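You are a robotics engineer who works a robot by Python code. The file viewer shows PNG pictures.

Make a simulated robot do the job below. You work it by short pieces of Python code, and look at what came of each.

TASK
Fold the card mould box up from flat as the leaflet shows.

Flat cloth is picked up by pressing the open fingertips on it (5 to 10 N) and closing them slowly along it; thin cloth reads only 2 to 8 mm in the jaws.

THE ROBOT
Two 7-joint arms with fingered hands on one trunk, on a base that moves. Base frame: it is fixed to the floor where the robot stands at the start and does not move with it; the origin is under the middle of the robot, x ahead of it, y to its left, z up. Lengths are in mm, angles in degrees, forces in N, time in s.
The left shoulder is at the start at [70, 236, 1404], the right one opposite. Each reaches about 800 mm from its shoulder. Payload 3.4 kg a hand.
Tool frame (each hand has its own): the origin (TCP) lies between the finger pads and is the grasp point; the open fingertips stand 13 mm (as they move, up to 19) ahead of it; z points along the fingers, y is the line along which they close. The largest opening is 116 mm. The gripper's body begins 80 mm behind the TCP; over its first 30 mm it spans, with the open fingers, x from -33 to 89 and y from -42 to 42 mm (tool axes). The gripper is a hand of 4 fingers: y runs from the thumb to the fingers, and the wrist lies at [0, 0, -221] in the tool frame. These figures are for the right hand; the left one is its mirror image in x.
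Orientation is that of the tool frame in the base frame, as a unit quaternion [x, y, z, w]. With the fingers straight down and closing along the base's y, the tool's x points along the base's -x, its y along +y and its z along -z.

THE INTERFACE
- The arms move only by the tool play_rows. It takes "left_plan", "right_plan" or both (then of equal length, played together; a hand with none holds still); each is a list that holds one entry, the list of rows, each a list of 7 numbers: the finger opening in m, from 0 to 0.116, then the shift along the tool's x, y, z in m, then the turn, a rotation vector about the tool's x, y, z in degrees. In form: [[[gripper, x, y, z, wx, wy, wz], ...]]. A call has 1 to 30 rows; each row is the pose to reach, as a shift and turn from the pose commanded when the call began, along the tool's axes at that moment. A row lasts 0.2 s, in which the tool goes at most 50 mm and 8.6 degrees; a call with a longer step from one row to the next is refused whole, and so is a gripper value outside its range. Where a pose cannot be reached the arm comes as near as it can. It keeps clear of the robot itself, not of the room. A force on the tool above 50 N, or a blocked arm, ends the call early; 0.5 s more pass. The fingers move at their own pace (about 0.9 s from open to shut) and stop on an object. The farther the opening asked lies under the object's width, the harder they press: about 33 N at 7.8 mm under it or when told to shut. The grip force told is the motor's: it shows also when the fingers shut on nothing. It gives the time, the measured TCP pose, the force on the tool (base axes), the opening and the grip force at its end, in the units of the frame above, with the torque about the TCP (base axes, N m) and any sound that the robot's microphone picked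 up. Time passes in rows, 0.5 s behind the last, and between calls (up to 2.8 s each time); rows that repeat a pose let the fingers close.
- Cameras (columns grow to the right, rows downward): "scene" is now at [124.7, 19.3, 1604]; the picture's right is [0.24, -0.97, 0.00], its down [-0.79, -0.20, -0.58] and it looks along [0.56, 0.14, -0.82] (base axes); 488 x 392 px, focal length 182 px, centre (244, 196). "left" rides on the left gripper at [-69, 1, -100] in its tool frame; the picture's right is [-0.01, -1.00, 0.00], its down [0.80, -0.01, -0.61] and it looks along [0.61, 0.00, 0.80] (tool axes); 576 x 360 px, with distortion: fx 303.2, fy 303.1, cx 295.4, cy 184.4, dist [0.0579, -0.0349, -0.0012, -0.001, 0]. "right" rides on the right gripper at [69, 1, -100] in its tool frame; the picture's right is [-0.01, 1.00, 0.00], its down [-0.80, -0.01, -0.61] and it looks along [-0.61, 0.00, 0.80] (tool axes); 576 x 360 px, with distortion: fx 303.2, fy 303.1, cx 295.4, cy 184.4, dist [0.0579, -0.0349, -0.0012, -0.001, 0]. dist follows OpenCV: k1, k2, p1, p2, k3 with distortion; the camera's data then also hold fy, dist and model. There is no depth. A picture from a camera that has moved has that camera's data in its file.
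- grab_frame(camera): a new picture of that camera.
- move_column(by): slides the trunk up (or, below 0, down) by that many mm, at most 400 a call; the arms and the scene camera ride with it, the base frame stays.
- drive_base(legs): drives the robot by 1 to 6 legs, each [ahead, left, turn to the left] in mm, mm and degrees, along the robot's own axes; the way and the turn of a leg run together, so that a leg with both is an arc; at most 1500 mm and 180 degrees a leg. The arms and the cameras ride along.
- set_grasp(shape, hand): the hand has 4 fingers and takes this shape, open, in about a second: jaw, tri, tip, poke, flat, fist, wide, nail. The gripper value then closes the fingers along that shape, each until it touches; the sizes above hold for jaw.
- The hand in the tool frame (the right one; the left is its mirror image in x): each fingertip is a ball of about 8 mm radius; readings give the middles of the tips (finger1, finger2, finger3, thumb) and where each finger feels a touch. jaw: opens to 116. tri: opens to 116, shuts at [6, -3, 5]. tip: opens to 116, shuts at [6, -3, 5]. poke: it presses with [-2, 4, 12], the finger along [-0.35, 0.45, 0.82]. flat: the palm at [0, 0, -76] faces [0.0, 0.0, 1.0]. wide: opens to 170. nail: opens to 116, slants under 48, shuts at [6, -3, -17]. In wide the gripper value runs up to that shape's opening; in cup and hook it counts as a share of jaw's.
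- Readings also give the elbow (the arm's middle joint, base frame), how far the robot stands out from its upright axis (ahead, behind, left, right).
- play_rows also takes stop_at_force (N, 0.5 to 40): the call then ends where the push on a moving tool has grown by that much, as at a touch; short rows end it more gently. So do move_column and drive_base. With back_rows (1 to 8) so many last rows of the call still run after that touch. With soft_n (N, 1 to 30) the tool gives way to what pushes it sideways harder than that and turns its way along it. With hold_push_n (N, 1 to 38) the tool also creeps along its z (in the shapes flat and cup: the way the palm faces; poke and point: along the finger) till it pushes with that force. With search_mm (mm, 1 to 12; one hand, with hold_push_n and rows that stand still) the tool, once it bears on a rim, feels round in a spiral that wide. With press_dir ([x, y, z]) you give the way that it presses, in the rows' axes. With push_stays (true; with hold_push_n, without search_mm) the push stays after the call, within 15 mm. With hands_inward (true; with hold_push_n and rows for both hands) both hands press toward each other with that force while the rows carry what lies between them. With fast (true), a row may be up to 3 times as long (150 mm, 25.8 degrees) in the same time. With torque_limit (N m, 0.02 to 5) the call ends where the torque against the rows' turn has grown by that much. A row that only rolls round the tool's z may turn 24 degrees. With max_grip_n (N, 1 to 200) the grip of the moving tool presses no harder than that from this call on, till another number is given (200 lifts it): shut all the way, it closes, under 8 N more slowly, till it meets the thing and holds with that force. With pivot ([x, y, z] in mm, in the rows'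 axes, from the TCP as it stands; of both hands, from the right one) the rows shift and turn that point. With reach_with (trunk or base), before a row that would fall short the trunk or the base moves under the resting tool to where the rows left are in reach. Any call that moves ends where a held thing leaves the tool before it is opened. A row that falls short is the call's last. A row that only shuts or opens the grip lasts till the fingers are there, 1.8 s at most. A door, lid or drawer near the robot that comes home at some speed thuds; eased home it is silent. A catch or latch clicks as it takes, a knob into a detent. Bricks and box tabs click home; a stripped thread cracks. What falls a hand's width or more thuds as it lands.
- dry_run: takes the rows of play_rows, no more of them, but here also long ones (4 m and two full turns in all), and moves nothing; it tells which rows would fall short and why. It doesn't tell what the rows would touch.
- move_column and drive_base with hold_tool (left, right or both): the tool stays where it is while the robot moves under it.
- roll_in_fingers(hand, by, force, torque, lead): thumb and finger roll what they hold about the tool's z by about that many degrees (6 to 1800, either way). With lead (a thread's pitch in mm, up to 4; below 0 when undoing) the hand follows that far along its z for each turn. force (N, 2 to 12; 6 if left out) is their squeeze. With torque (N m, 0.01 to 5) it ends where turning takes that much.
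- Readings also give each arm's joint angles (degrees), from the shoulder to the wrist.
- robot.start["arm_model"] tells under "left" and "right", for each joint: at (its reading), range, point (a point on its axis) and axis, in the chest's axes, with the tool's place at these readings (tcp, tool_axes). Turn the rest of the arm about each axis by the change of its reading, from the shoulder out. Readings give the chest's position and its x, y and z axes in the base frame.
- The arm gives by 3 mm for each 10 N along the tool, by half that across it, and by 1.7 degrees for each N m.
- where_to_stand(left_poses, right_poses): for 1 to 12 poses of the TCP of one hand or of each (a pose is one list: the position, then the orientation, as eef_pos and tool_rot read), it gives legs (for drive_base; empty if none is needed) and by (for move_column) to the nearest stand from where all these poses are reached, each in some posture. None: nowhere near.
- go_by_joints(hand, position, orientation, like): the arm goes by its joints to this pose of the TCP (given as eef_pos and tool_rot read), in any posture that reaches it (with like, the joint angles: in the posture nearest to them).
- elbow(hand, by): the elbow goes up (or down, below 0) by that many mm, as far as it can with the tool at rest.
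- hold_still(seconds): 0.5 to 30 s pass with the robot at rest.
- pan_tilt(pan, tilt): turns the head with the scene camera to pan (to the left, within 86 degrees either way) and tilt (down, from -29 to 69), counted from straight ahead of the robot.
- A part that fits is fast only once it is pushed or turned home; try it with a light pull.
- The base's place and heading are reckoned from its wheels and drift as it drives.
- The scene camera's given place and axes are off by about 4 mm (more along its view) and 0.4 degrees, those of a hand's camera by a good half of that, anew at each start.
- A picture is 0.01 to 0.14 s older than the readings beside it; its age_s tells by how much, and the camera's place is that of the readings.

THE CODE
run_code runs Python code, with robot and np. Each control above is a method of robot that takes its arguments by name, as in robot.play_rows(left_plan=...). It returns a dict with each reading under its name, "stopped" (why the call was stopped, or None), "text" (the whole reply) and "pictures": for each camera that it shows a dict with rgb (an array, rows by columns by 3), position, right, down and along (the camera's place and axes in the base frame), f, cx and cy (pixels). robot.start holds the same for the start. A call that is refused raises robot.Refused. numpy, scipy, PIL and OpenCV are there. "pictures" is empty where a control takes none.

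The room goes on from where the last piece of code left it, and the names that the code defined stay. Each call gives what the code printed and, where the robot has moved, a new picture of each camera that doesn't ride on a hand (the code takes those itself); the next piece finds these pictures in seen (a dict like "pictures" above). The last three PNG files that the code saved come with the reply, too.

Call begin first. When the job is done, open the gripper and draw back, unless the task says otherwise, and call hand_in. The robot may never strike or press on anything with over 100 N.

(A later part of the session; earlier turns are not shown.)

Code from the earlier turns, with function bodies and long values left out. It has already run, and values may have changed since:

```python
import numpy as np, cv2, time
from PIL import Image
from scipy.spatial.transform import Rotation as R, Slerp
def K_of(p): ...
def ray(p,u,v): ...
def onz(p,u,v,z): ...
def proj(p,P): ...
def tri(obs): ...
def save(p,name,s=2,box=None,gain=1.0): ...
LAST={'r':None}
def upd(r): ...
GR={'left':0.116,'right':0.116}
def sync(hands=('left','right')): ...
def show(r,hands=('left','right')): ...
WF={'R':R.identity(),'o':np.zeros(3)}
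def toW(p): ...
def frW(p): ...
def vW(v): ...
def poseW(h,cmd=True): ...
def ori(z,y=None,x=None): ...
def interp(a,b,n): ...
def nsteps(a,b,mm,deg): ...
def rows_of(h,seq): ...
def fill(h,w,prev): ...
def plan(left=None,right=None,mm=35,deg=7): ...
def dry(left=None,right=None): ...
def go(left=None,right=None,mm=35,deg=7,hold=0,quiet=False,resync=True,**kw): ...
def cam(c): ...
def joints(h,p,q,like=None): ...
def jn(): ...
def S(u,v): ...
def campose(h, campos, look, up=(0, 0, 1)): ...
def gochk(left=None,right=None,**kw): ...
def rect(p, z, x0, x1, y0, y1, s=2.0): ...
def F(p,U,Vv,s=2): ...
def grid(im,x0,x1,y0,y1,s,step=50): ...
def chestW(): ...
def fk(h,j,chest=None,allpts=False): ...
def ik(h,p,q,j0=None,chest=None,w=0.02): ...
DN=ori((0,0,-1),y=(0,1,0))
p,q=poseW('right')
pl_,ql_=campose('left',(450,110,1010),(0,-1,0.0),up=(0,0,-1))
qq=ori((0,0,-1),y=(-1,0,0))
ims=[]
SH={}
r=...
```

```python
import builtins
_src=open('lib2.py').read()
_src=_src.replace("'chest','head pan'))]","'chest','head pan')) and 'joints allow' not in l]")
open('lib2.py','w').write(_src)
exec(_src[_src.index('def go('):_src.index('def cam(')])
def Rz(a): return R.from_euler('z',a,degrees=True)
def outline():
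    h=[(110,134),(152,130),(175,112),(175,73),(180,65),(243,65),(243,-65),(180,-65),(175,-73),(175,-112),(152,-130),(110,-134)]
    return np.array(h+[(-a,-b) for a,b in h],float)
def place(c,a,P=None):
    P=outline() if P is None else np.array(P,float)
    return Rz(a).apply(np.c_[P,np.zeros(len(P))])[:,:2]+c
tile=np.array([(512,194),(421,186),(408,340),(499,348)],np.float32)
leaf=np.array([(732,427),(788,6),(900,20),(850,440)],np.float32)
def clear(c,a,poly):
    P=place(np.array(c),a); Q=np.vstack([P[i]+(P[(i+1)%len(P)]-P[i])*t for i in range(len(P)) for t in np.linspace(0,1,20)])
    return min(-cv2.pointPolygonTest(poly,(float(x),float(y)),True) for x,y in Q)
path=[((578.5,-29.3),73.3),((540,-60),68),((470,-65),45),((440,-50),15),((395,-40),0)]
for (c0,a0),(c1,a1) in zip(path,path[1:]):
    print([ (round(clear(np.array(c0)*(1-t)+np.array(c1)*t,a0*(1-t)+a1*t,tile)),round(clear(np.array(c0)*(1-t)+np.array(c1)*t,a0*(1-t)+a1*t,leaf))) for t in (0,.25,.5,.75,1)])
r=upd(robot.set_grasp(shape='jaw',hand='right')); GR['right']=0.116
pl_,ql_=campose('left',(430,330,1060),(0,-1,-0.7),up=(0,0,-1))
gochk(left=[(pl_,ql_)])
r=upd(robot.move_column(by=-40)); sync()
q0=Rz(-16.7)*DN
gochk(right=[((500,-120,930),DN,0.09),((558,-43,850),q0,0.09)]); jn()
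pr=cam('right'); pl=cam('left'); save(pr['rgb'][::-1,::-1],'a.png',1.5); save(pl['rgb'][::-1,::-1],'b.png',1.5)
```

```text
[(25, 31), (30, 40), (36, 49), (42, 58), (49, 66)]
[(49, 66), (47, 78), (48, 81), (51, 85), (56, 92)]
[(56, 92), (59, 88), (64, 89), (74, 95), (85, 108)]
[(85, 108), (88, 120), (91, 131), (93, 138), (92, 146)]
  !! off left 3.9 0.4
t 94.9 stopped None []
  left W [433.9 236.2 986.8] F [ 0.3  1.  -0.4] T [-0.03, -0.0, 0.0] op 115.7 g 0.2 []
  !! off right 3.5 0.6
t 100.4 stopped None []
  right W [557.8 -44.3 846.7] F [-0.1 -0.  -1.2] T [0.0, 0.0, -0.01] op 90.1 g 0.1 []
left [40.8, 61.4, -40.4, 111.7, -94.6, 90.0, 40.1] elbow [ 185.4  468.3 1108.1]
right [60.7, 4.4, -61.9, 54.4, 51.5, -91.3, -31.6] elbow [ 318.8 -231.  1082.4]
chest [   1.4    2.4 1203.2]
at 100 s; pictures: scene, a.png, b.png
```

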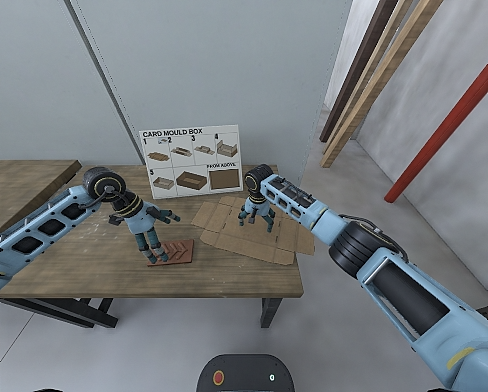

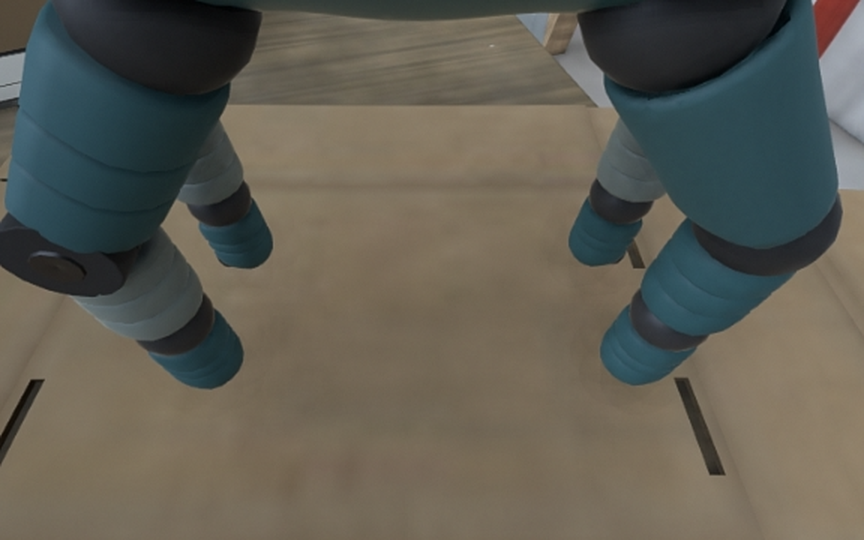

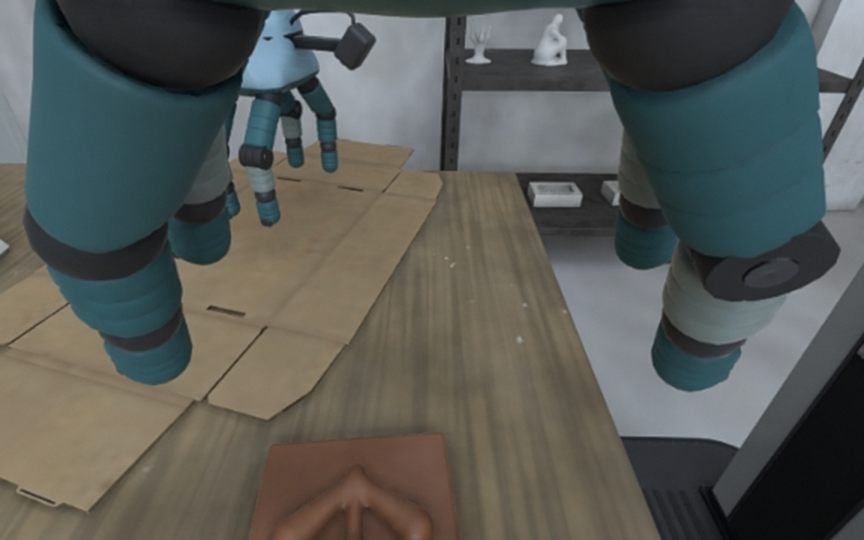

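```python
p,q=poseW('right')
gochk(right=[((558,-43,830),q0)])
r=go(right=[((558,-43,805),q0)],mm=2,stop_at_force=3)
print(r['text'])
```

```text
t 101.2 stopped None []
  right W [558.7 -42.7 830.3] F [-0.5 -0.   0.8] T [0.01, 0.0, -0.04] op 90.1 g 0.1 []
t 103.9 stopped stopped in row 11 (right hand): the force on the tool changed by as much as was asked; the commanded pose now lies on the row's line, as far along as the tool got []
  right W [558.7 -40.9 816.4] F [-0.3  0.3  0.5] T [0.01, 0.01, 0.02] op 89.7 g 0.1 []
  >> ["stopped in row 11 (right hand): the force on the tool changed by as much as was asked; the commanded pose now lies on the row's line, as far along as the tool got"]
time_s: 103.9
left_eef_pos: [1024.5, 347.6, 943.4]
left_tool_rot: [0.043, 0.987, 0.009, -0.156]
left_ft_force: [-0.4, -0.3, 0.4]
left_wrist_torque: [0.02, -0.01, 0.01]
left_opening: 115.7
left_grip_force: 0.0
left_shape: jaw
left_fingertips: [[-19.1, 65.8, 4.9], [19.3, 65.0, 4.7], [18.8, -66.4, 5.2], [-19.7, -66.2, 5.2]]
left_joint angles: [40.8, 61.4, -40.4, 111.7, -94.6, 90.0, 40.1]
left_elbow: [1277.3, 574.7, 1108.1]
right_eef_pos: [736.9, 248.1, 816.4]
right_tool_rot: [0.829, 0.56, 0.0, 0.001]
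right_ft_force: [0.3, 0.3, 0.5]
right_wrist_torque: [0.01, -0.01, 0.02]
right_opening: 89.7
right_grip_force: 0.1
right_shape: jaw
right_fingertips: [[19.5, 53.0, 5.6], [-19.4, 52.2, 5.0], [-19.1, -52.9, 5.1], [19.5, -53.8, 3.7]]
right_joint angles: [58.9, 2.3, -62.4, 49.0, 50.3, -86.6, -33.2]
right_elbow: [576.9, 511.6, 1069.6]
right joints allow a turn about the tool's z of: [220.0, -140.0]
trunk travel left (down, up): [-711.0, 229.0]
robot x, y, heading: [827.3, 801.1, -95.1]
stands out: [610.0, 263.0, 545.0, 300.0]
chest position: [829.7, 799.5, 1203.2]
chest axes: [[-0.0892, -0.996, -0.0028], [0.996, -0.0892, -0.0011], [0.0009, -0.0029, 1.0]]
head pan, tilt: [-0.1, 45.0]
stopped in row 11 (right hand): the force on the tool changed by as much as was asked; the commanded pose now lies on the row's line, as far along as the tool got
at 104 s; pictures: scene
```

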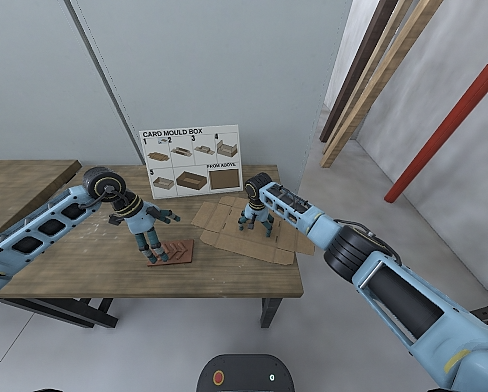

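```python
r=go(right=[(None,)],hold=5,hold_push_n=10)
before=cam('right')
p,q=poseW('right'); 
off=Rz(-73.3).apply(np.r_[p[:2]-[578.5,-29.3],0]); print(off)
def hp(c,a,z): 
    return (np.r_[c,z]+Rz(a).apply(off), Rz(a-90)*DN)
r=go(right=[hp(*path[1],p[2])],mm=6,deg=2,hold_push_n=10)
print([ (k,r[k]) for k in r if 'touch' in k or 'feel' in k])
after=cam('right')
save(np.hstack([before['rgb'][::-1,::-1],after['rgb'][::-1,::-1]]),'a.png',1.3)
```

```text
t 105.3 stopped None []
  right W [558.8 -40.8 816. ] F [ 1.3 -1.3 10. ] T [-0.18, 0.17, -0.05] op 90.5 g 0.1 [('right_touch', [[18.9, 57.7, 12.4], [-17.7, 57.2, 12.5], [-20.0, -53.9, 12.5], [19.8, -59.2, 12.1]])]
[-16.6  15.5   0. ]
t 107.6 stopped None []
  right W [521.  -70.4 814.6] F [2.6 1.1 9.9] T [-0.23, 0.08, -0.03] op 89.3 g 0.0 [('right_touch', [[19.3, 57.4, 11.9], [-18.1, 56.6, 12.9], [-17.8, -57.4, 11.9], [18.9, -58.0, 11.7]])]
[('right_touch', [[19.3, 57.4, 11.9], [-18.1, 56.6, 12.9], [-17.8, -57.4, 11.9], [18.9, -58.0, 11.7]])]
at 108 s; pictures: scene, a.png
```

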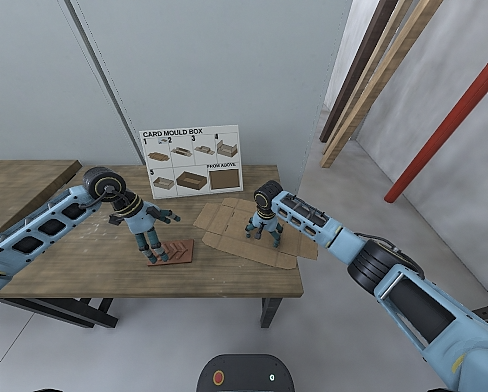

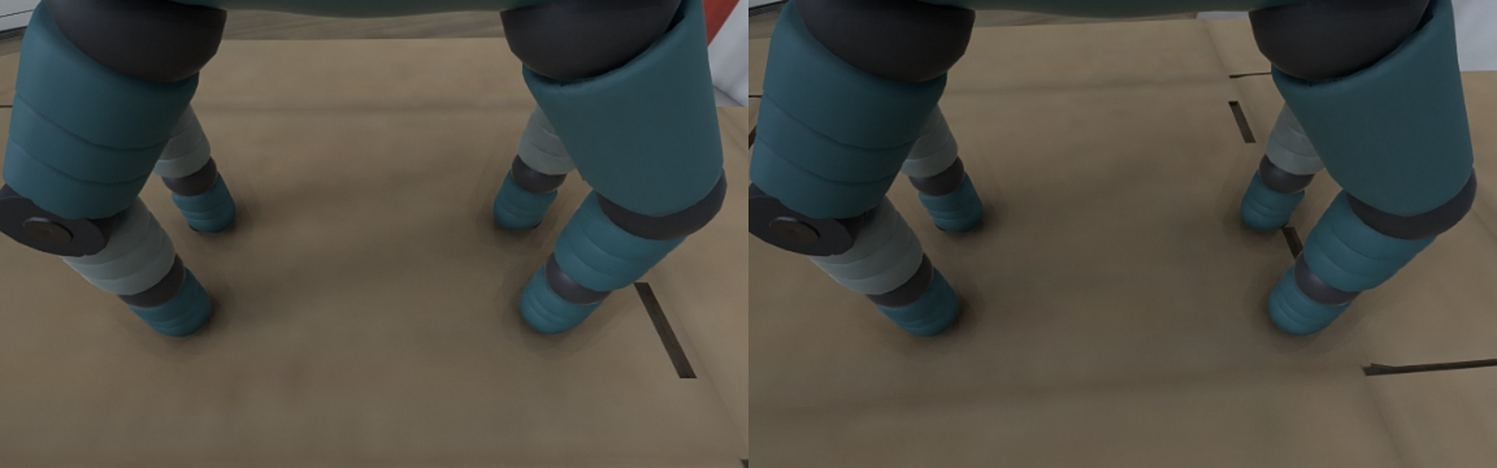

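```python
p,q=poseW('right')
gochk(right=[(p+[0,0,30],q),((470,-60,960),Rz(-16.7)*DN)])
r=upd(robot.set_grasp(shape='wide',hand='right')); GR['right']=0.17
r=go(right=[(None,None,0.145)],hold=3); print(r['right_fingertips'])
pr=cam('right')
B=(380,780,-300,360)
def top(p,z=801.5,B=B,s=2,name='a.png',c=None,a=None,gain=1.25):
    im=grid(np.clip(rect(p,z,*B,s=s)*gain,0,255).astype(np.uint8),*B,s)
    if c is not None:
        for P in [outline(),[(110.6,73.4),(-110.6,73.4),(-110.6,-73.4),(110.6,-73.4)]]:
            for x,y in place(np.array(c),a,P): cv2.circle(im,(int((B[3]-y)*s),int((B[1]-x)*s)),3,(0,255,0),1)
    Image.fromarray(im).save(name)
top(pr)
```

```text
!! off right 4.8 0.6
t 109.1 stopped None []
  right W [468.3 -59.9 955.5] F [ 1.  -0.  -0.3] T [-0.0, 0.01, 0.0] op 89.9 g 0.1 []
t 111.6 stopped None []
  right W [468.3 -59.7 955.3] F [-0.2 -0.5  0.4] T [-0.0, 0.01, -0.02] op 143.1 g 0.1 []
[[18.7, 79.7, -4.4], [-18.8, 80.0, -4.2], [-19.1, -79.6, -4.0], [18.5, -79.8, -4.4]]
at 112 s; pictures: scene, a.png
```

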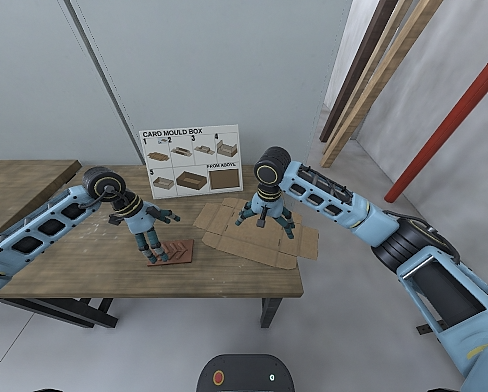

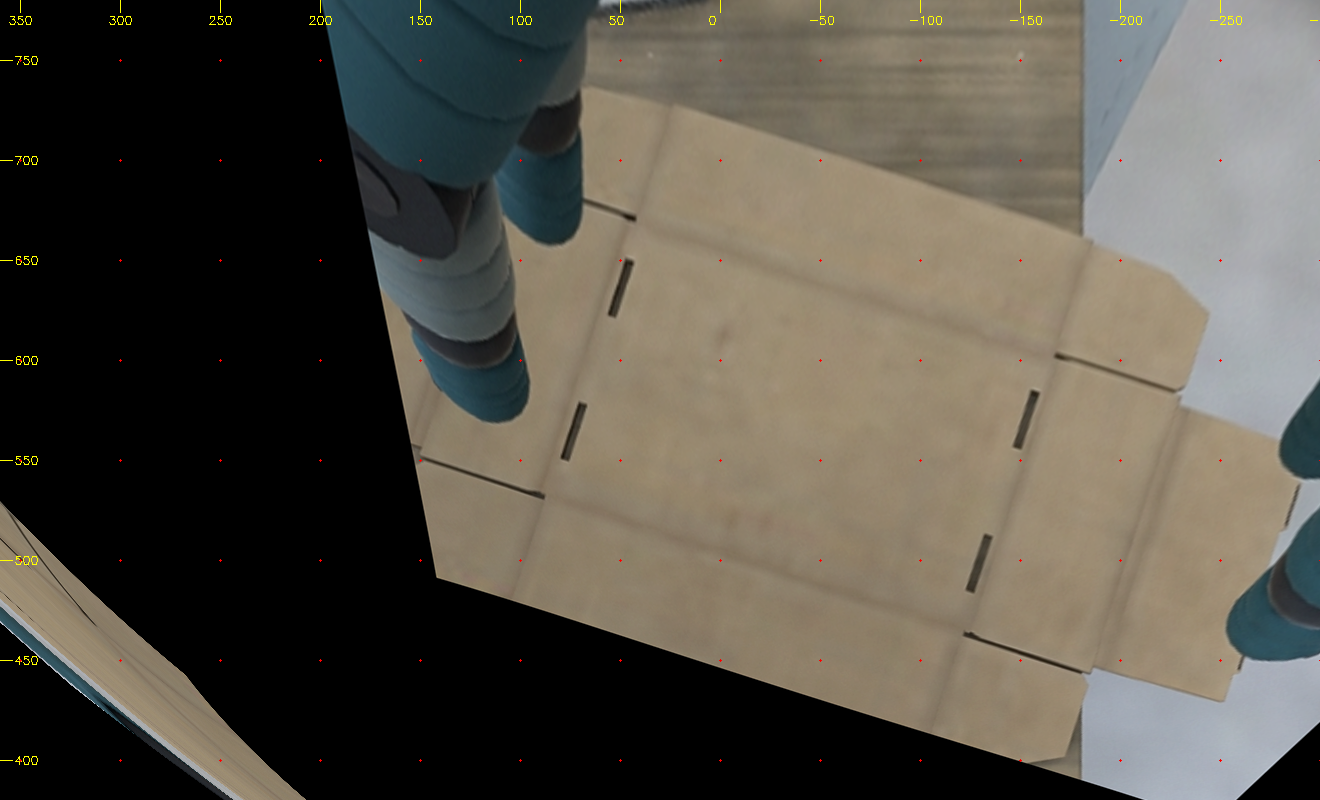

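```python
c0,a0=np.array([567,-39.9]),71.9
off=np.array([0,18.,0])
p,q=hp(c0,a0,825)
gochk(right=[(p+[0,0,30],q),(p,q)])
r=go(right=[(p-[0,0,25],q)],mm=2,stop_at_force=3)
r=go(right=[(None,)],hold=5,hold_push_n=8)
before=cam('right')
p,q=poseW('right'); 
off=Rz(-a0).apply(np.r_[p[:2]-c0,0]); print(off)
r=go(right=[hp((535,-60),66,p[2])],mm=6,deg=2,hold_push_n=8)
after=cam('right')
save(np.hstack([before['rgb'][::-1,::-1],after['rgb'][::-1,::-1]]),'a.png',1.3)
```

```text
!! off right 4.1 0.7
t 113.1 stopped None []
  right W [546.6 -35.3 822.8] F [-0.4 -0.2  0.5] T [-0.02, -0.05, 0.02] op 143.2 g 0.1 []
t 116.2 stopped stopped in row 12 (right hand): the force on the tool changed by as much as was asked; the commanded pose now lies on the row's line, as far along as the tool got []
  right W [551.3 -33.8 806. ] F [-0.4  0.2  0.4] T [-0.02, -0.01, -0.04] op 146.7 g 0.2 [('right_touch', [None, None, [-19.1, -80.4, 3.3], [19.0, -81.0, 2.8]])]
  >> ["stopped in row 12 (right hand): the force on the tool changed by as much as was asked; the commanded pose now lies on the row's line, as far along as the tool got"]
t 117.6 stopped None []
  right W [551.6 -33.6 805.3] F [-0.8 -0.4  8. ] T [-0.1, 0.05, 0.04] op 144.3 g 0.1 [('right_touch', [[18.3, 81.5, 1.9], [-17.8, 80.6, 2.8], [-19.6, -81.4, 1.7], [19.3, -81.3, 1.9]])]
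[ 1.2 16.6  0. ]
t 119.6 stopped None []
  right W [520.7 -51.8 806.6] F [ 4.9 -0.9 13.9] T [-0.27, 0.1, 0.26] op 141.6 g 3.1 [('right_touch', [[19.2, 75.9, 4.2], [-19.3, 76.2, 5.4], [-18.8, -76.4, 3.9], [18.3, -75.8, 3.9]])]
at 120 s; pictures: scene, a.png
```

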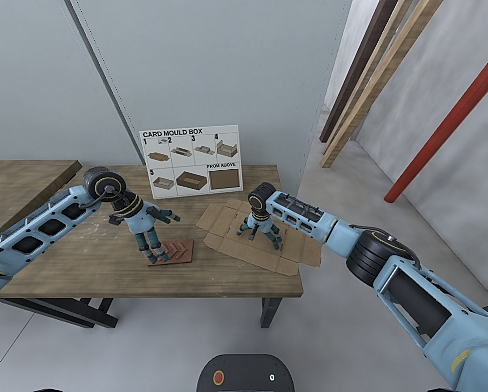

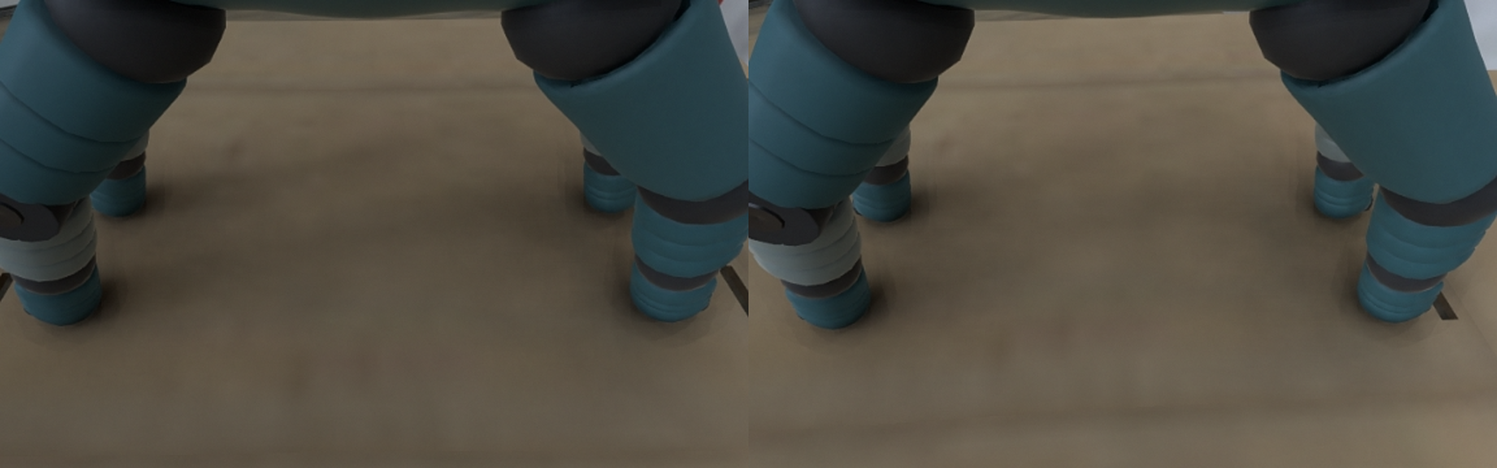

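```python
p,q=poseW('right'); 
r=go(right=[hp((470,-65),45,p[2])],mm=6,deg=2,hold_push_n=8)
after2=cam('right')
p,q=poseW('right'); 
save(np.hstack([after['rgb'][::-1,::-1],after2['rgb'][::-1,::-1]]),'a.png',1.3)
```

```text
t 122.4 stopped None []
  right W [459.6 -51.2 805.6] F [1.8 0.8 5.4] T [-0.08, 0.08, 0.03] op 143.8 g 0.5 [('right_touch', [[18.7, 82.1, 1.9], [-19.4, 81.9, 0.9], [-18.8, -78.8, 2.1], [18.7, -80.7, 3.4]])]
at 122 s; pictures: scene, a.png
```

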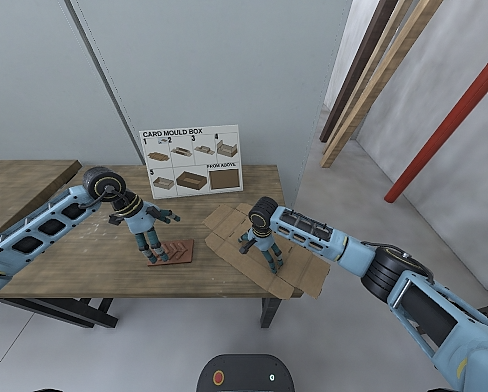

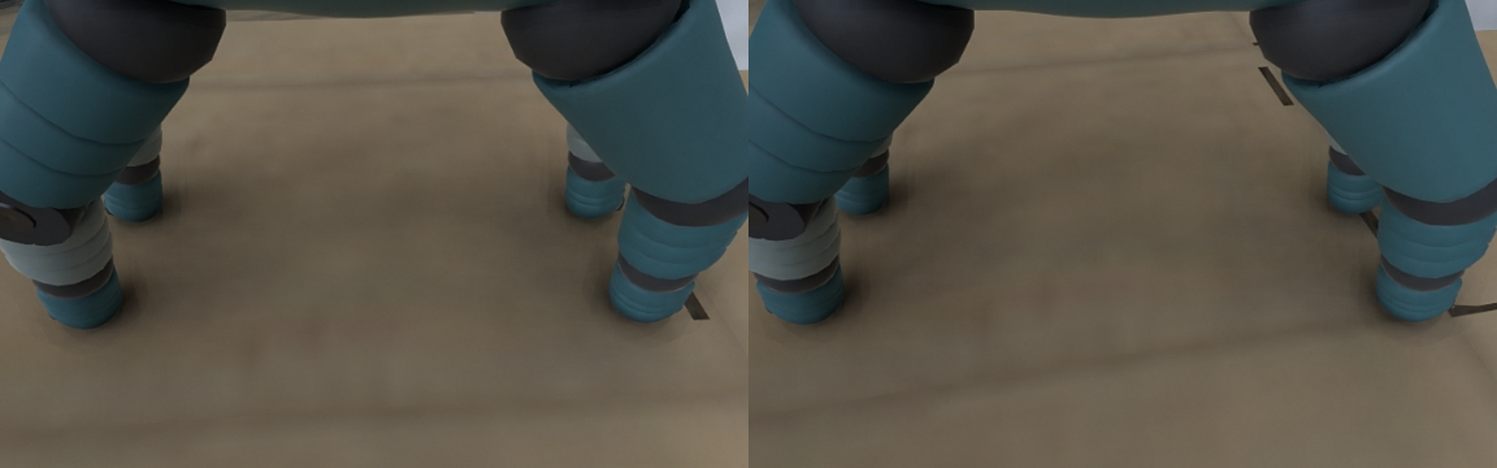

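```python
def fitbase(pts,B=B,s=2):
    # pts: dict local corner -> pixel in top view
    L=np.array(list(pts.keys()),float); W=np.array([(B[1]-v/s,B[3]-u/s) for u,v in pts.values()])
    Lc=L-L.mean(0); Wc=W-W.mean(0)
    a=np.degrees(np.arctan2((Lc[:,0]*Wc[:,1]-Lc[:,1]*Wc[:,0]).sum(),(Lc*Wc).sum()))
    c=W.mean(0)-place(np.zeros(2),a,[L.mean(0)])[0]
    return c,a,np.abs(place(c,a,L)-W).max()
p,q=poseW('right')
gochk(right=[(p+[0,0,30],q),(np.r_[p[:2],955]+q.apply([90,0,0]),q,0.17)])
pr=cam('right')
B=(240,700,-330,300)
top(pr,B=B)
```

```text
!! off right 3.8 0.4
t 124.1 stopped None []
  right W [394.3  12.4 952.1] F [-0.3  0.7  0. ] T [-0.02, -0.03, -0.01] op 167.6 g 0.0 []
at 124 s; pictures: scene, a.png
```

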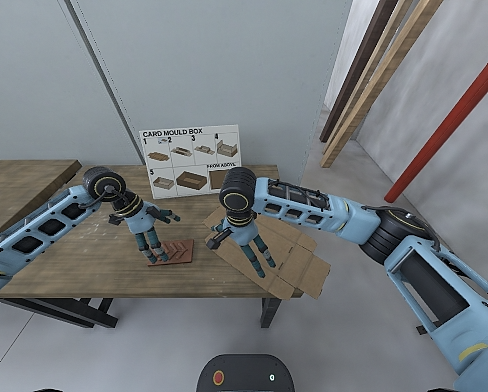

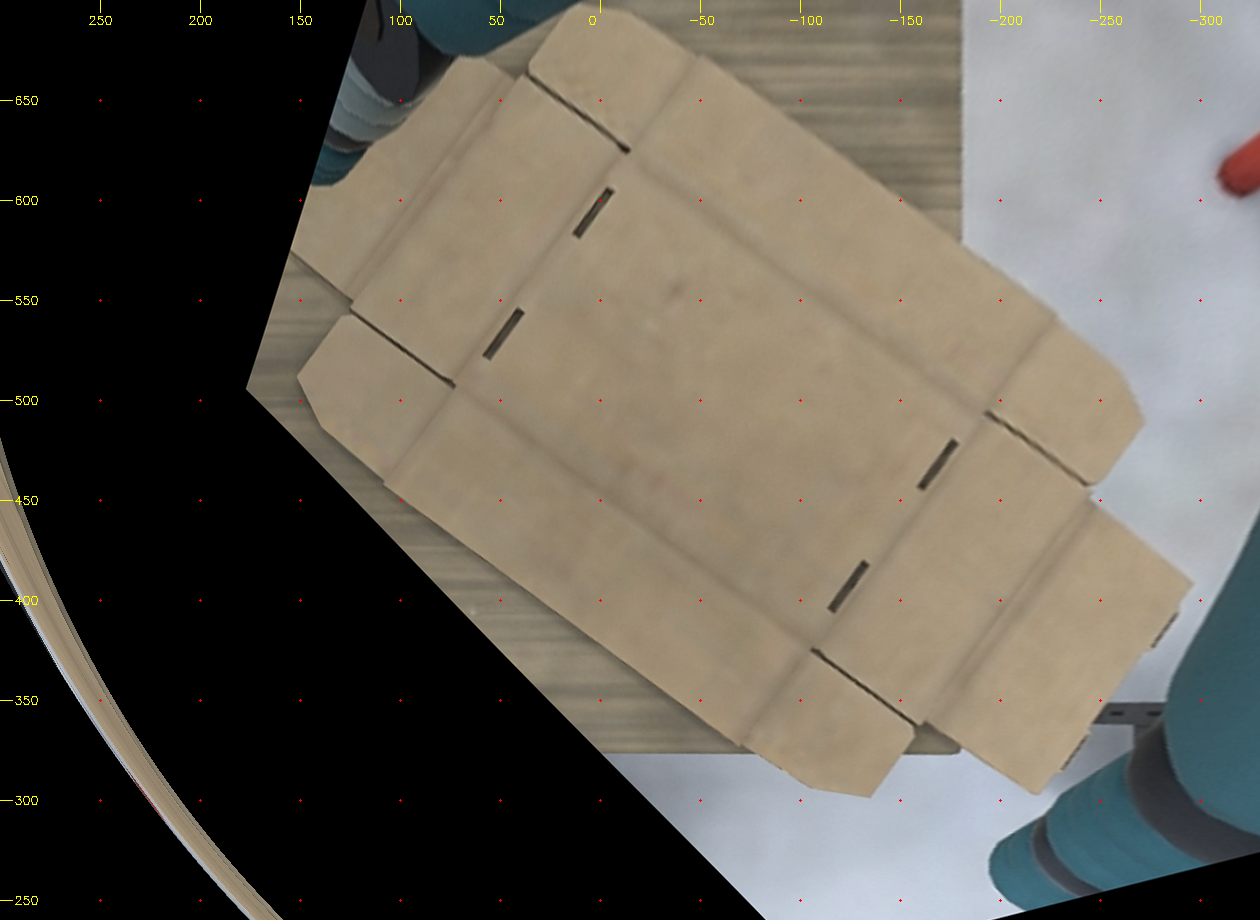

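```python
A_,B_=110.6,73.4
c0,a0,e=fitbase({(A_,B_):(455,386),(A_,-B_):(630,151),(-A_,B_):(812,649),(-A_,-B_):(985,411)},B=B); print(c0,a0,e)
r=upd(robot.set_grasp(shape='jaw',hand='right')); GR['right']=0.116
off=np.array([25,0.,0])
p,q=hp(c0,a0,830)
gochk(right=[(p+[0,0,30],q)]); gochk(right=[(p,q)])
r=go(right=[(p-[0,0,25],q)],mm=2,stop_at_force=3)
r=go(right=[(None,)],hold=5,hold_push_n=8)
before=cam('right')
p,q=poseW('right'); 
off=Rz(-a0).apply(np.r_[p[:2]-c0,0]); print(off)
r=go(right=[hp((460,-55),25,p[2])],mm=5,deg=1.5,hold_push_n=8)
after=cam('right')
save(np.hstack([before['rgb'][::-1,::-1],after['rgb'][::-1,::-1]]),'a.png',1.3)
```

```text
[500.4 -60.2] 53.6874148361903 0.5168246313490954
  !! off right 3.1 0.7
t 126.6 stopped None []
  right W [512.9 -41.8 861.3] F [0.5 0.2 0. ] T [0.01, -0.02, -0.02] op 115.8 g 0.1 []
  !! off right 2.9 0.5
t 127.4 stopped None []
  right W [517.4 -38.6 828.8] F [-0.2 -0.7  0.2] T [0.0, -0.02, 0.0] op 115.8 g 0.0 []
t 129.8 stopped stopped in row 10 (right hand): the force on the tool changed by as much as was asked; the commanded pose now lies on the row's line, as far along as the tool got []
  right W [515.8 -40.6 814.9] F [1.2 0.3 0.2] T [-0.03, 0.03, 0.0] op 115.8 g 0.0 [('right_touch', [None, None, [-19.2, -65.4, 12.1], [18.9, -65.3, 12.1]])]
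  >> ["stopped in row 10 (right hand): the force on the tool changed by as much as was asked; the commanded pose now lies on the row's line, as far along as the tool got"]
t 131.2 stopped None []
  right W [516.2 -40.4 814.3] F [0.1 0.5 6.1] T [-0.13, 0.05, 0.02] op 115.3 g 0.0 [('right_touch', [[18.8, 67.2, 10.9], [-19.0, 66.5, 11.3], [-19.4, -67.1, 10.9], [19.4, -66.3, 11.3]])]
[25.4 -1.   0. ]
t 135.6 stopped None []
  right W [484.3 -44.9 814.2] F [ 1.8 -0.3  9.3] T [-0.06, 0.02, 0.24] op 115.2 g 0.0 [('right_touch', [[19.3, 64.5, 12.2], [-19.2, 65.9, 12.0], [-18.5, -65.2, 10.3], [19.4, -66.3, 10.7]])]
at 136 s; pictures: scene, a.png
```

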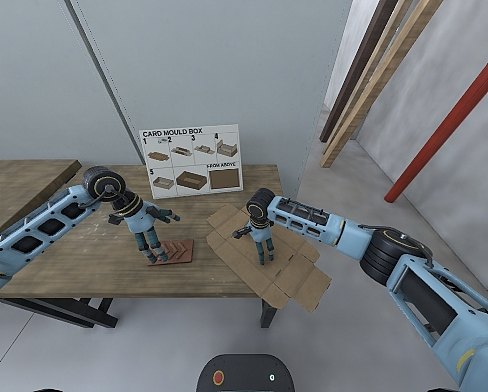

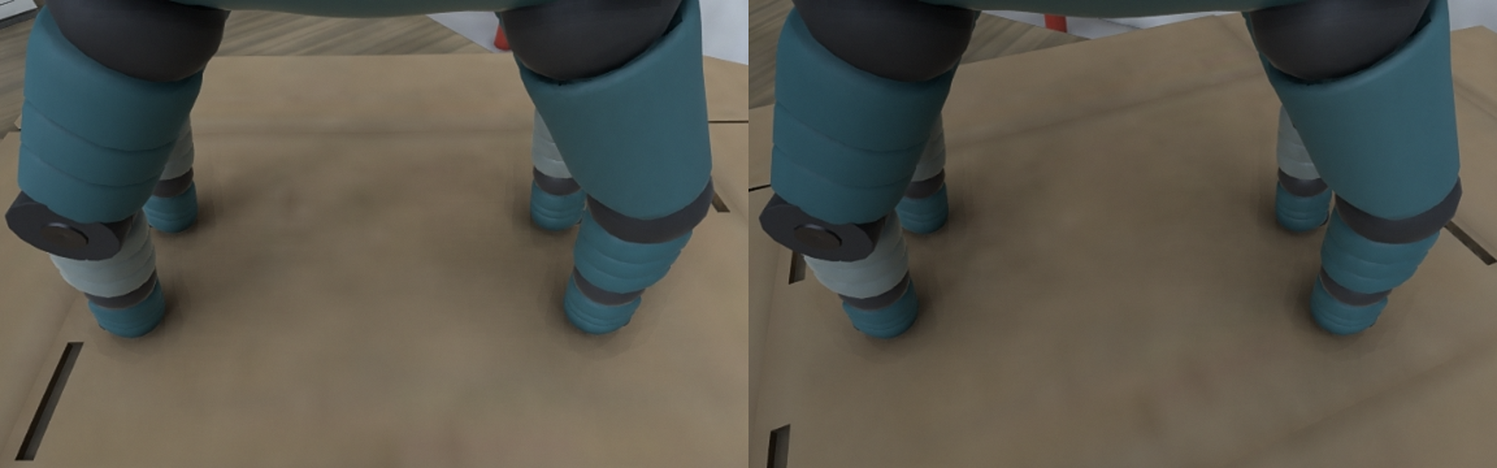

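```python
p,q=poseW('right')
gochk(right=[(p+[0,0,40],q),((400,-170,980),Rz(-20)*DN)])
W0=dict(WF)
r=upd(robot.drive_base(legs=[[0,-504,0],[0,0,45],[150,0,0]])); sync()
x,y,hd=r['robot x, y, heading']
print('in old W',toW([x,y,0]),hd)
WF['R']=R.from_euler('z',hd,degrees=True); WF['o']=np.array([x,y,0.])
def old2new(P): return toW(W0['R'].apply(np.array(P,float))+W0['o'])
print('corner',old2new([323.5,-181,800]),'tile',[old2new(np.r_[t,800]) for t in tile],'leaf',[old2new(np.r_[t,800]) for t in leaf])
show(r); jn()
r=robot.pan_tilt(pan=0,tilt=55)
```

```text
t 138.0 stopped None []
  right W [ 398.2 -170.9  977.8] F [-0.1 -0.2  1.3] T [-0.01, -0.01, 0.0] op 115.8 g 0.0 []
in old W [ 106.9 -407.7    0. ] -51.8
corner [313.1  16.4 800. ] tile [array([707.5, 160.1, 800. ]), array([635.8, 216.7, 800. ]), array([732. , 337.6, 800. ]), array([803.7, 281.1, 800. ])] leaf [array([1027.4,  178.8,  800. ]), array([ 779.4, -166. ,  800. ]), array([ 870.6, -232.7,  800. ]), array([1122.2,  107.3,  800. ])]
t 144.8 stopped None []
  left W [434.6 235.8 946.3] F [ 0.  -0.6  0.5] T [-0.03, -0.03, -0.01] op 115.7 g 0.0 []
  right W [ 397.7 -171.   976.7] F [-0.1  0.4  0.8] T [0.01, 0.0, 0.02] op 115.8 g 0.0 []
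left [41.0, 61.4, -40.3, 111.7, -94.5, 90.2, 40.2] elbow [ 182.4  467.5 1105.9]
right [68.3, 52.0, -67.0, 121.7, 81.6, -101.3, -3.7] elbow [ 245.4 -436.7 1143.9]
chest [   2.4    2.2 1201.8]
at 146 s; pictures: scene
```

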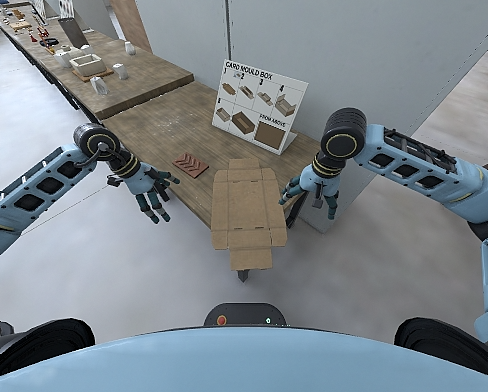

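```python
def lookpose(h,target,dist=300,az=0,el=55):
    # camera looks at target along azimuth az (deg from +x), el degrees down
    d=np.array([np.cos(np.radians(az))*np.cos(np.radians(el)),np.sin(np.radians(az))*np.cos(np.radians(el)),-np.sin(np.radians(el))])
    return campose(h,np.array(target)-d*dist,d,up=(-np.cos(np.radians(az)),-np.sin(np.radians(az)),0) if el>45 else (0,0,-1))
pR=lookpose('right',(430,-20,800),330,45,62); pL=lookpose('left',(430,60,800),330,-90,55)
print(pR[0],pL[0])
gochk(right=[pR]); pr=cam('right')
gochk(right=[((400,-220,980),DN)],left=[pL]); pl=cam('left'); jn()
B=(180,780,-250,300)
top(pr,B=B,name='a.png',s=1.6); top(pl,B=B,name='b.png',s=1.6)
```

```text
[357.8 -93.6 981.5] [431.  184.5 967.6]
t 148.5 stopped None []
  right W [359.  -94.1 981.7] F [0.1 0.  0.1] T [-0.04, 0.0, 0.03] op 115.8 g 0.0 []
  !! off left 3.1 0.3
t 150.6 stopped None []
  left W [433.  182.2 966.8] F [ 0.2  0.2 -0.3] T [-0.04, -0.01, -0.04] op 115.7 g 0.0 []
  right W [ 398.9 -221.   978.5] F [-0.3 -1.2 -0.7] T [0.06, 0.03, 0.02] op 115.8 g 0.1 []
left [59.5, 44.9, -57.5, 113.2, -107.4, 108.8, 59.7] elbow [ 259.2  413.6 1108.2]
right [81.2, 63.3, -80.4, 122.9, 87.3, -93.4, -31.0] elbow [ 215.5 -464.2 1183.3]
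chest [   1.7    1.3 1202.1]
at 151 s; pictures: scene, a.png, b.png
```

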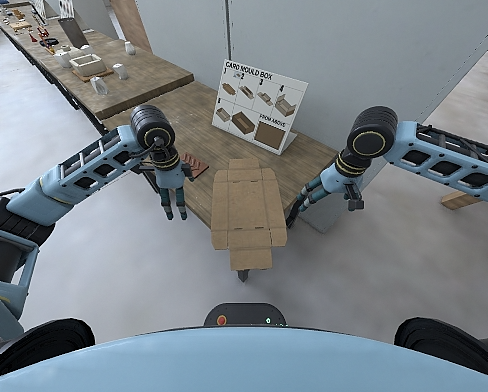

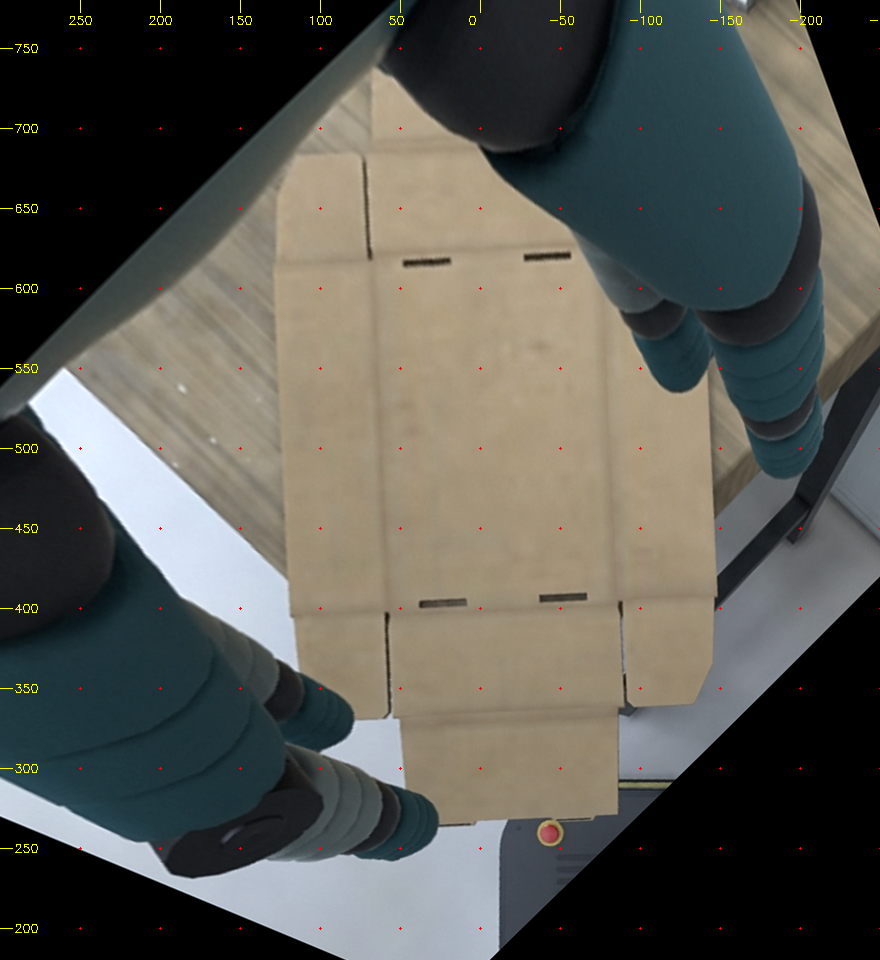

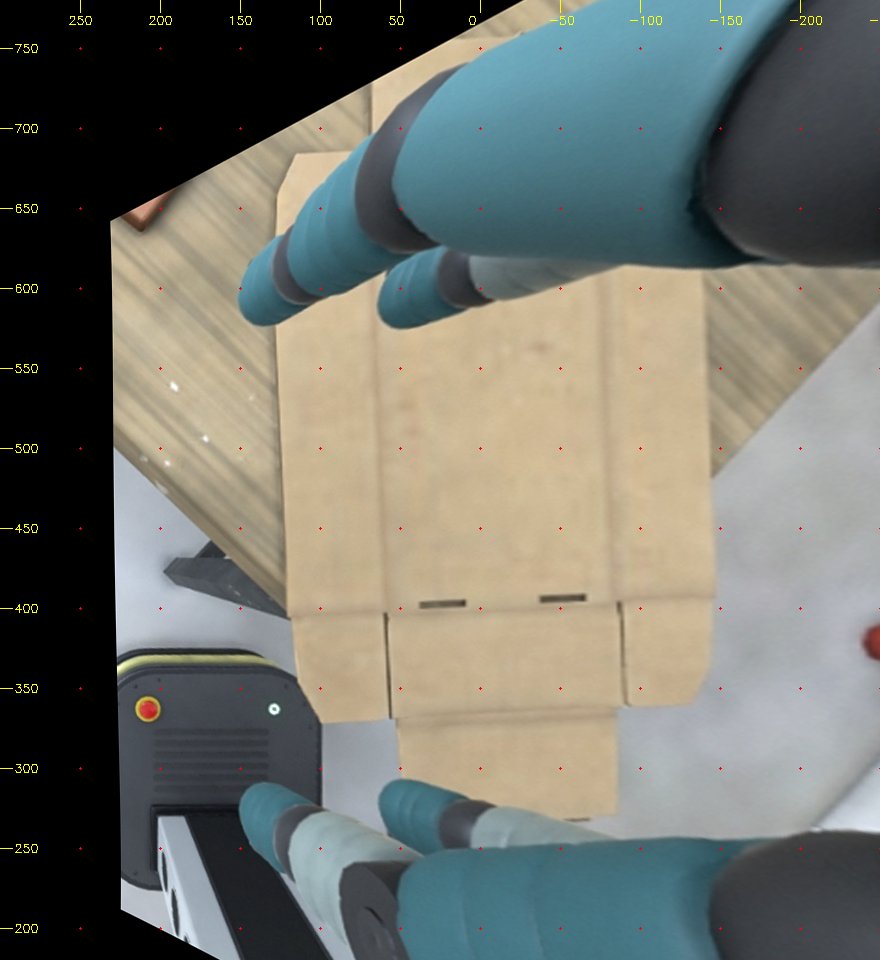

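```python
c0,a0,e=fitbase({(A_,B_):(370,259),(-A_,B_):(387,612),(-A_,-B_):(620,601)},B=B,s=1.6); print(c0,a0,e)
CORNER=np.array([316.6,14.6])
LX=ori((0,0,-1),y=(-1,0,0))   # left hand, camera on +y
RX=ori((0,0,-1),y=(1,0,0))    # right hand, camera on +y
RXo=ori((0,0,-1),y=(-1,0,0))  # right hand, camera on -y
def loc(c,a,u,v,z): return np.r_[c,0]+Rz(a).apply([u,v,z])
def press(h,p,q,n=8,zc=815):
    gochk(**{h:[(np.r_[p[:2],zc+45],q)]},quiet=True); gochk(**{h:[(np.r_[p[:2],zc+10],q)]},quiet=True)
    go(**{h:[(np.r_[p[:2],zc-10],q)]},mm=2,stop_at_force=2.5,quiet=True)
    return go(**{h:[(None,)]},hold=5,hold_push_n=n)
r=press('left',loc(c0,a0,10,15,0),Rz(a0)*LX)
p,q=poseW('left'); before=cam('left')
r=go(left=[(p+[-68,25,0],Rz(-3)*q)],mm=4,deg=1.5,hold_push_n=8)
pl=cam('left'); B=(250,650,-200,200); top(pl,B=B,s=2.4)
```

```text
[511.3  -9.6] 2.668422338101813 0.56827165394958
  !! off left 3.7 0.4
  >> ["stopped in row 9 (left hand): the force on the tool changed by as much as was asked; the commanded pose now lies on the row's line, as far along as the tool got"]
t 158.1 stopped None []
  left W [522.5   6.8 814.8] F [-0.3  0.4  8.1] T [-0.03, -0.1, -0.02] op 115.8 g 0.0 [('left_touch', [[-18.8, 65.3, 10.8], [18.7, 66.1, 11.1], [18.5, -66.1, 11.5], [-19.1, -66.4, 10.6]])]
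t 162.8 stopped None []
  left W [455.9  32.3 814.5] F [ 2.4 -1.2  9.4] T [0.04, 0.06, 0.17] op 115.9 g 0.1 [('left_touch', [[-19.4, 65.1, 11.2], [18.9, 65.7, 10.2], [19.6, -67.4, 11.0], [-19.0, -66.1, 11.6]])]
at 163 s; pictures: scene, a.png
```

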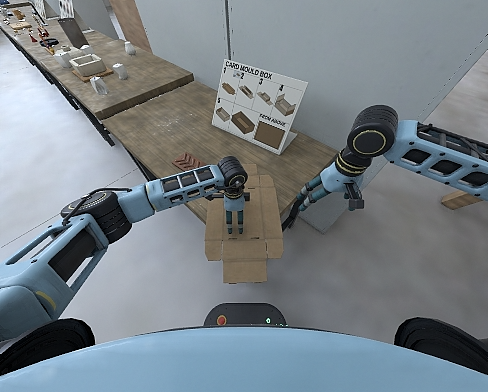

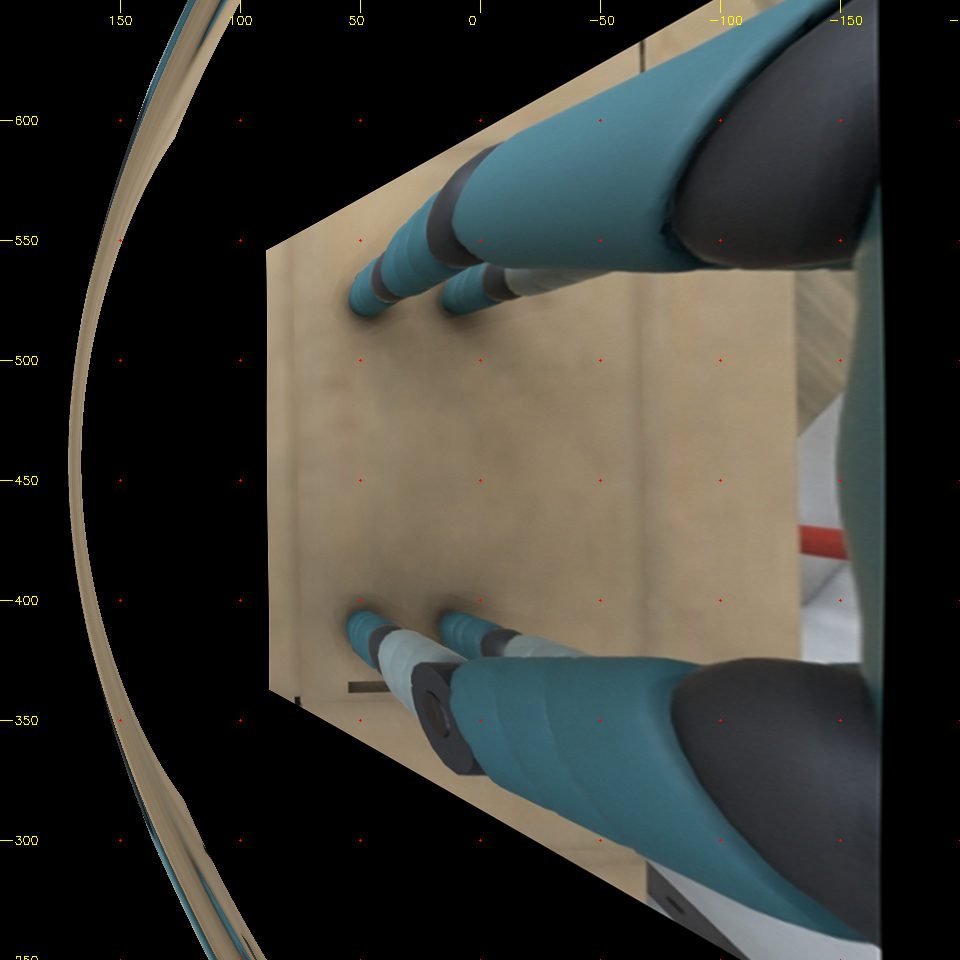

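```python
p,q=poseW('left')
r=go(left=[(p+[-25,12,0],q)],mm=4,deg=1.5,hold_push_n=8)
p,q=poseW('left')
gochk(left=[(p+[0,0,40],q),((450,120,930),LX)])
pl=cam('left'); B=(250,650,-200,200); top(pl,B=B,s=2.4)
```

```text
t 164.7 stopped None []
  left W [431.7  42.3 814.3] F [ 2.6 -1.2  8.8] T [-0.02, 0.07, 0.01] op 115.8 g 0.0 [('left_touch', [[-19.6, 66.2, 11.0], [18.0, 66.2, 10.7], [18.4, -66.5, 11.8], [-18.3, -67.3, 12.2]])]
  !! off left 4.0 0.4
t 166.4 stopped None []
  left W [448.2 122.1 927.1] F [-0.1 -0.1  0.1] T [-0.03, 0.04, 0.04] op 115.0 g 0.0 []
at 166 s; pictures: scene, a.png
```

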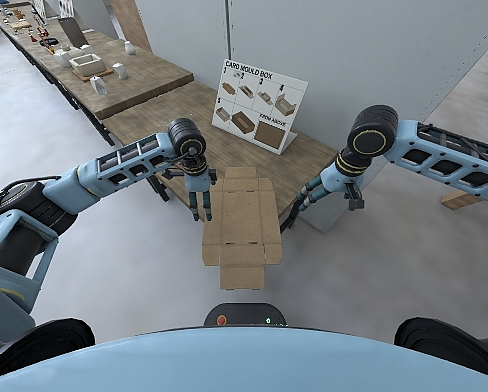

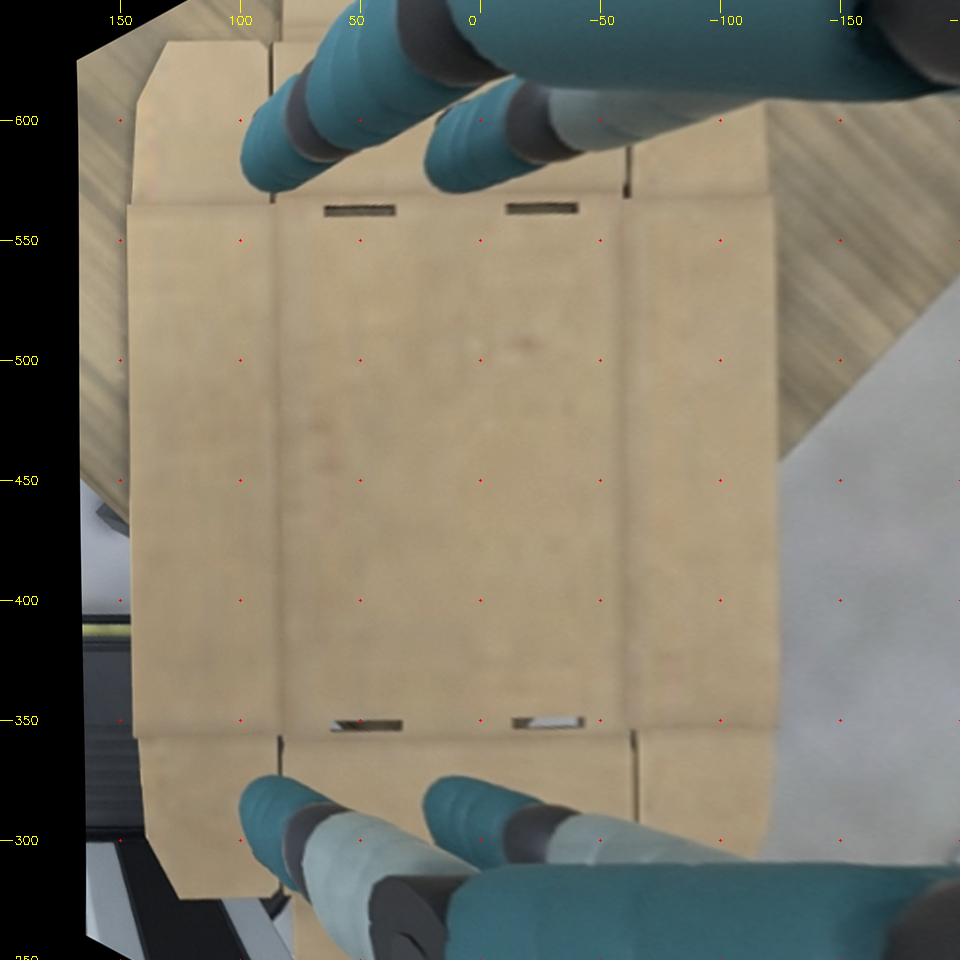

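```python
c0,a0,e=fitbase({(A_,B_):(272,203),(A_,-B_):(627,198),(-A_,B_):(280,736),(-A_,-B_):(634,730)},B=B,s=2.4); print(c0,a0,e)
r=press('left',loc(c0,a0,15,28,0),Rz(a0)*LX,n=14)
r=go(left=[(None,)],hold=2,hold_push_n=14,push_stays=True)
ZH=801.0; HW=71.5
def paddle(h,inward,tilt):
    # hand points along 'inward' (horizontal unit), tilted down; camera on top; returns orientation and offset of the upper tips' middle
    d=np.array([inward[0],inward[1],0.]); t=np.radians(tilt)
    z=d*np.cos(t)+np.array([0,0,-np.sin(t)]); upv=d*np.sin(t)+np.array([0,0,np.cos(t)])
    q=ori(z,x=upv if h=='right' else -upv)
    return q,19*upv+5*z
def foldpose(h,H,inward,phi,r,tilt,gap=9):
    d=np.array([inward[0],inward[1],0.]); e=np.array([0,0,1.]); f=np.radians(phi)
    P=np.array(H)+r*(-d*np.cos(f)+e*np.sin(f))+gap*(-d*np.sin(f)-e*np.cos(f))
    q,o=paddle(h,inward,tilt)
    return (P-o,q)
H=loc(c0,a0,-72,-HW,ZH); inw=Rz(a0).apply([0,1,0])
st=foldpose('right',H,inw,-22,50,30)
pre=(st[0]-inw*60,st[1])
print(st[0],pre[0])
for ph,t in [(-22,30),(45,30),(90,35),(130,50)]:
    w=foldpose('right',H,inw,ph,48,t); print(ph,w[0],ik('right',*w))
print(dry(right=[((400,-260,950),RX,0.02),(pre[0]+[0,0,100],pre[1]),pre,st]))
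```

```text
[455.5  11.1] 0.8320362110645677 0.6096240262686763
  >> ["stopped in row 7 (left hand): the force on the tool changed by as much as was asked; the commanded pose now lies on the row's line, as far along as the tool got"]
t 172.1 stopped None []
  left W [468.   37.4 814.4] F [-0.8  0.9 13.4] T [0.0, 0.04, -0.03] op 115.4 g 0.2 [('left_touch', [[-19.1, 67.4, 10.0], [18.8, 67.0, 10.6], [19.9, -66.4, 11.1], [-18.6, -66.0, 10.7]])]
t 173.3 stopped None []
  left W [468.   37.4 814.7] F [ 0.4  1.  14. ] T [0.02, 0.17, 0.03] op 115.4 g 0.0 [('left_touch', [[-18.5, 67.0, 11.5], [19.6, 67.5, 10.5], [19.0, -65.8, 10.9], [-18.8, -66.6, 11.4]])]
[ 385.4 -118.2  760. ] [ 386.3 -178.2  760. ]
-22 [ 385.4 -116.3  760.7] (array([ 32. ,  53. , -73. ,  85.3, 134. , -45.8, -17.1]), np.float64(0.013690584627356887))
45 [ 385.4 -115.5  814.6] (array([ 39.7,  60.4, -77.9,  96.6, 135.2, -43.1, -10.3]), np.float64(0.012740994568846477))
90 [384.9 -85.4 836.3] (array([ 47.4,  60. , -82.8, 104.8, 122.2, -38. ,   7.6]), np.float64(0.010962566295101334))
130 [384.5 -55.2 835.2] (array([ 51.2,  53. , -81.7, 110.9,  87.9, -45.2,  44.6]), np.float64(0.023820827205569124))
every row is in reach
right fingertips at the last pose, as now bent (base frame): [[612.0, 313.0, 775.0], [597.0, 301.0, 742.0], [513.0, 403.0, 743.0], [528.0, 415.0, 775.0]]
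at 173 s; pictures: scene
```

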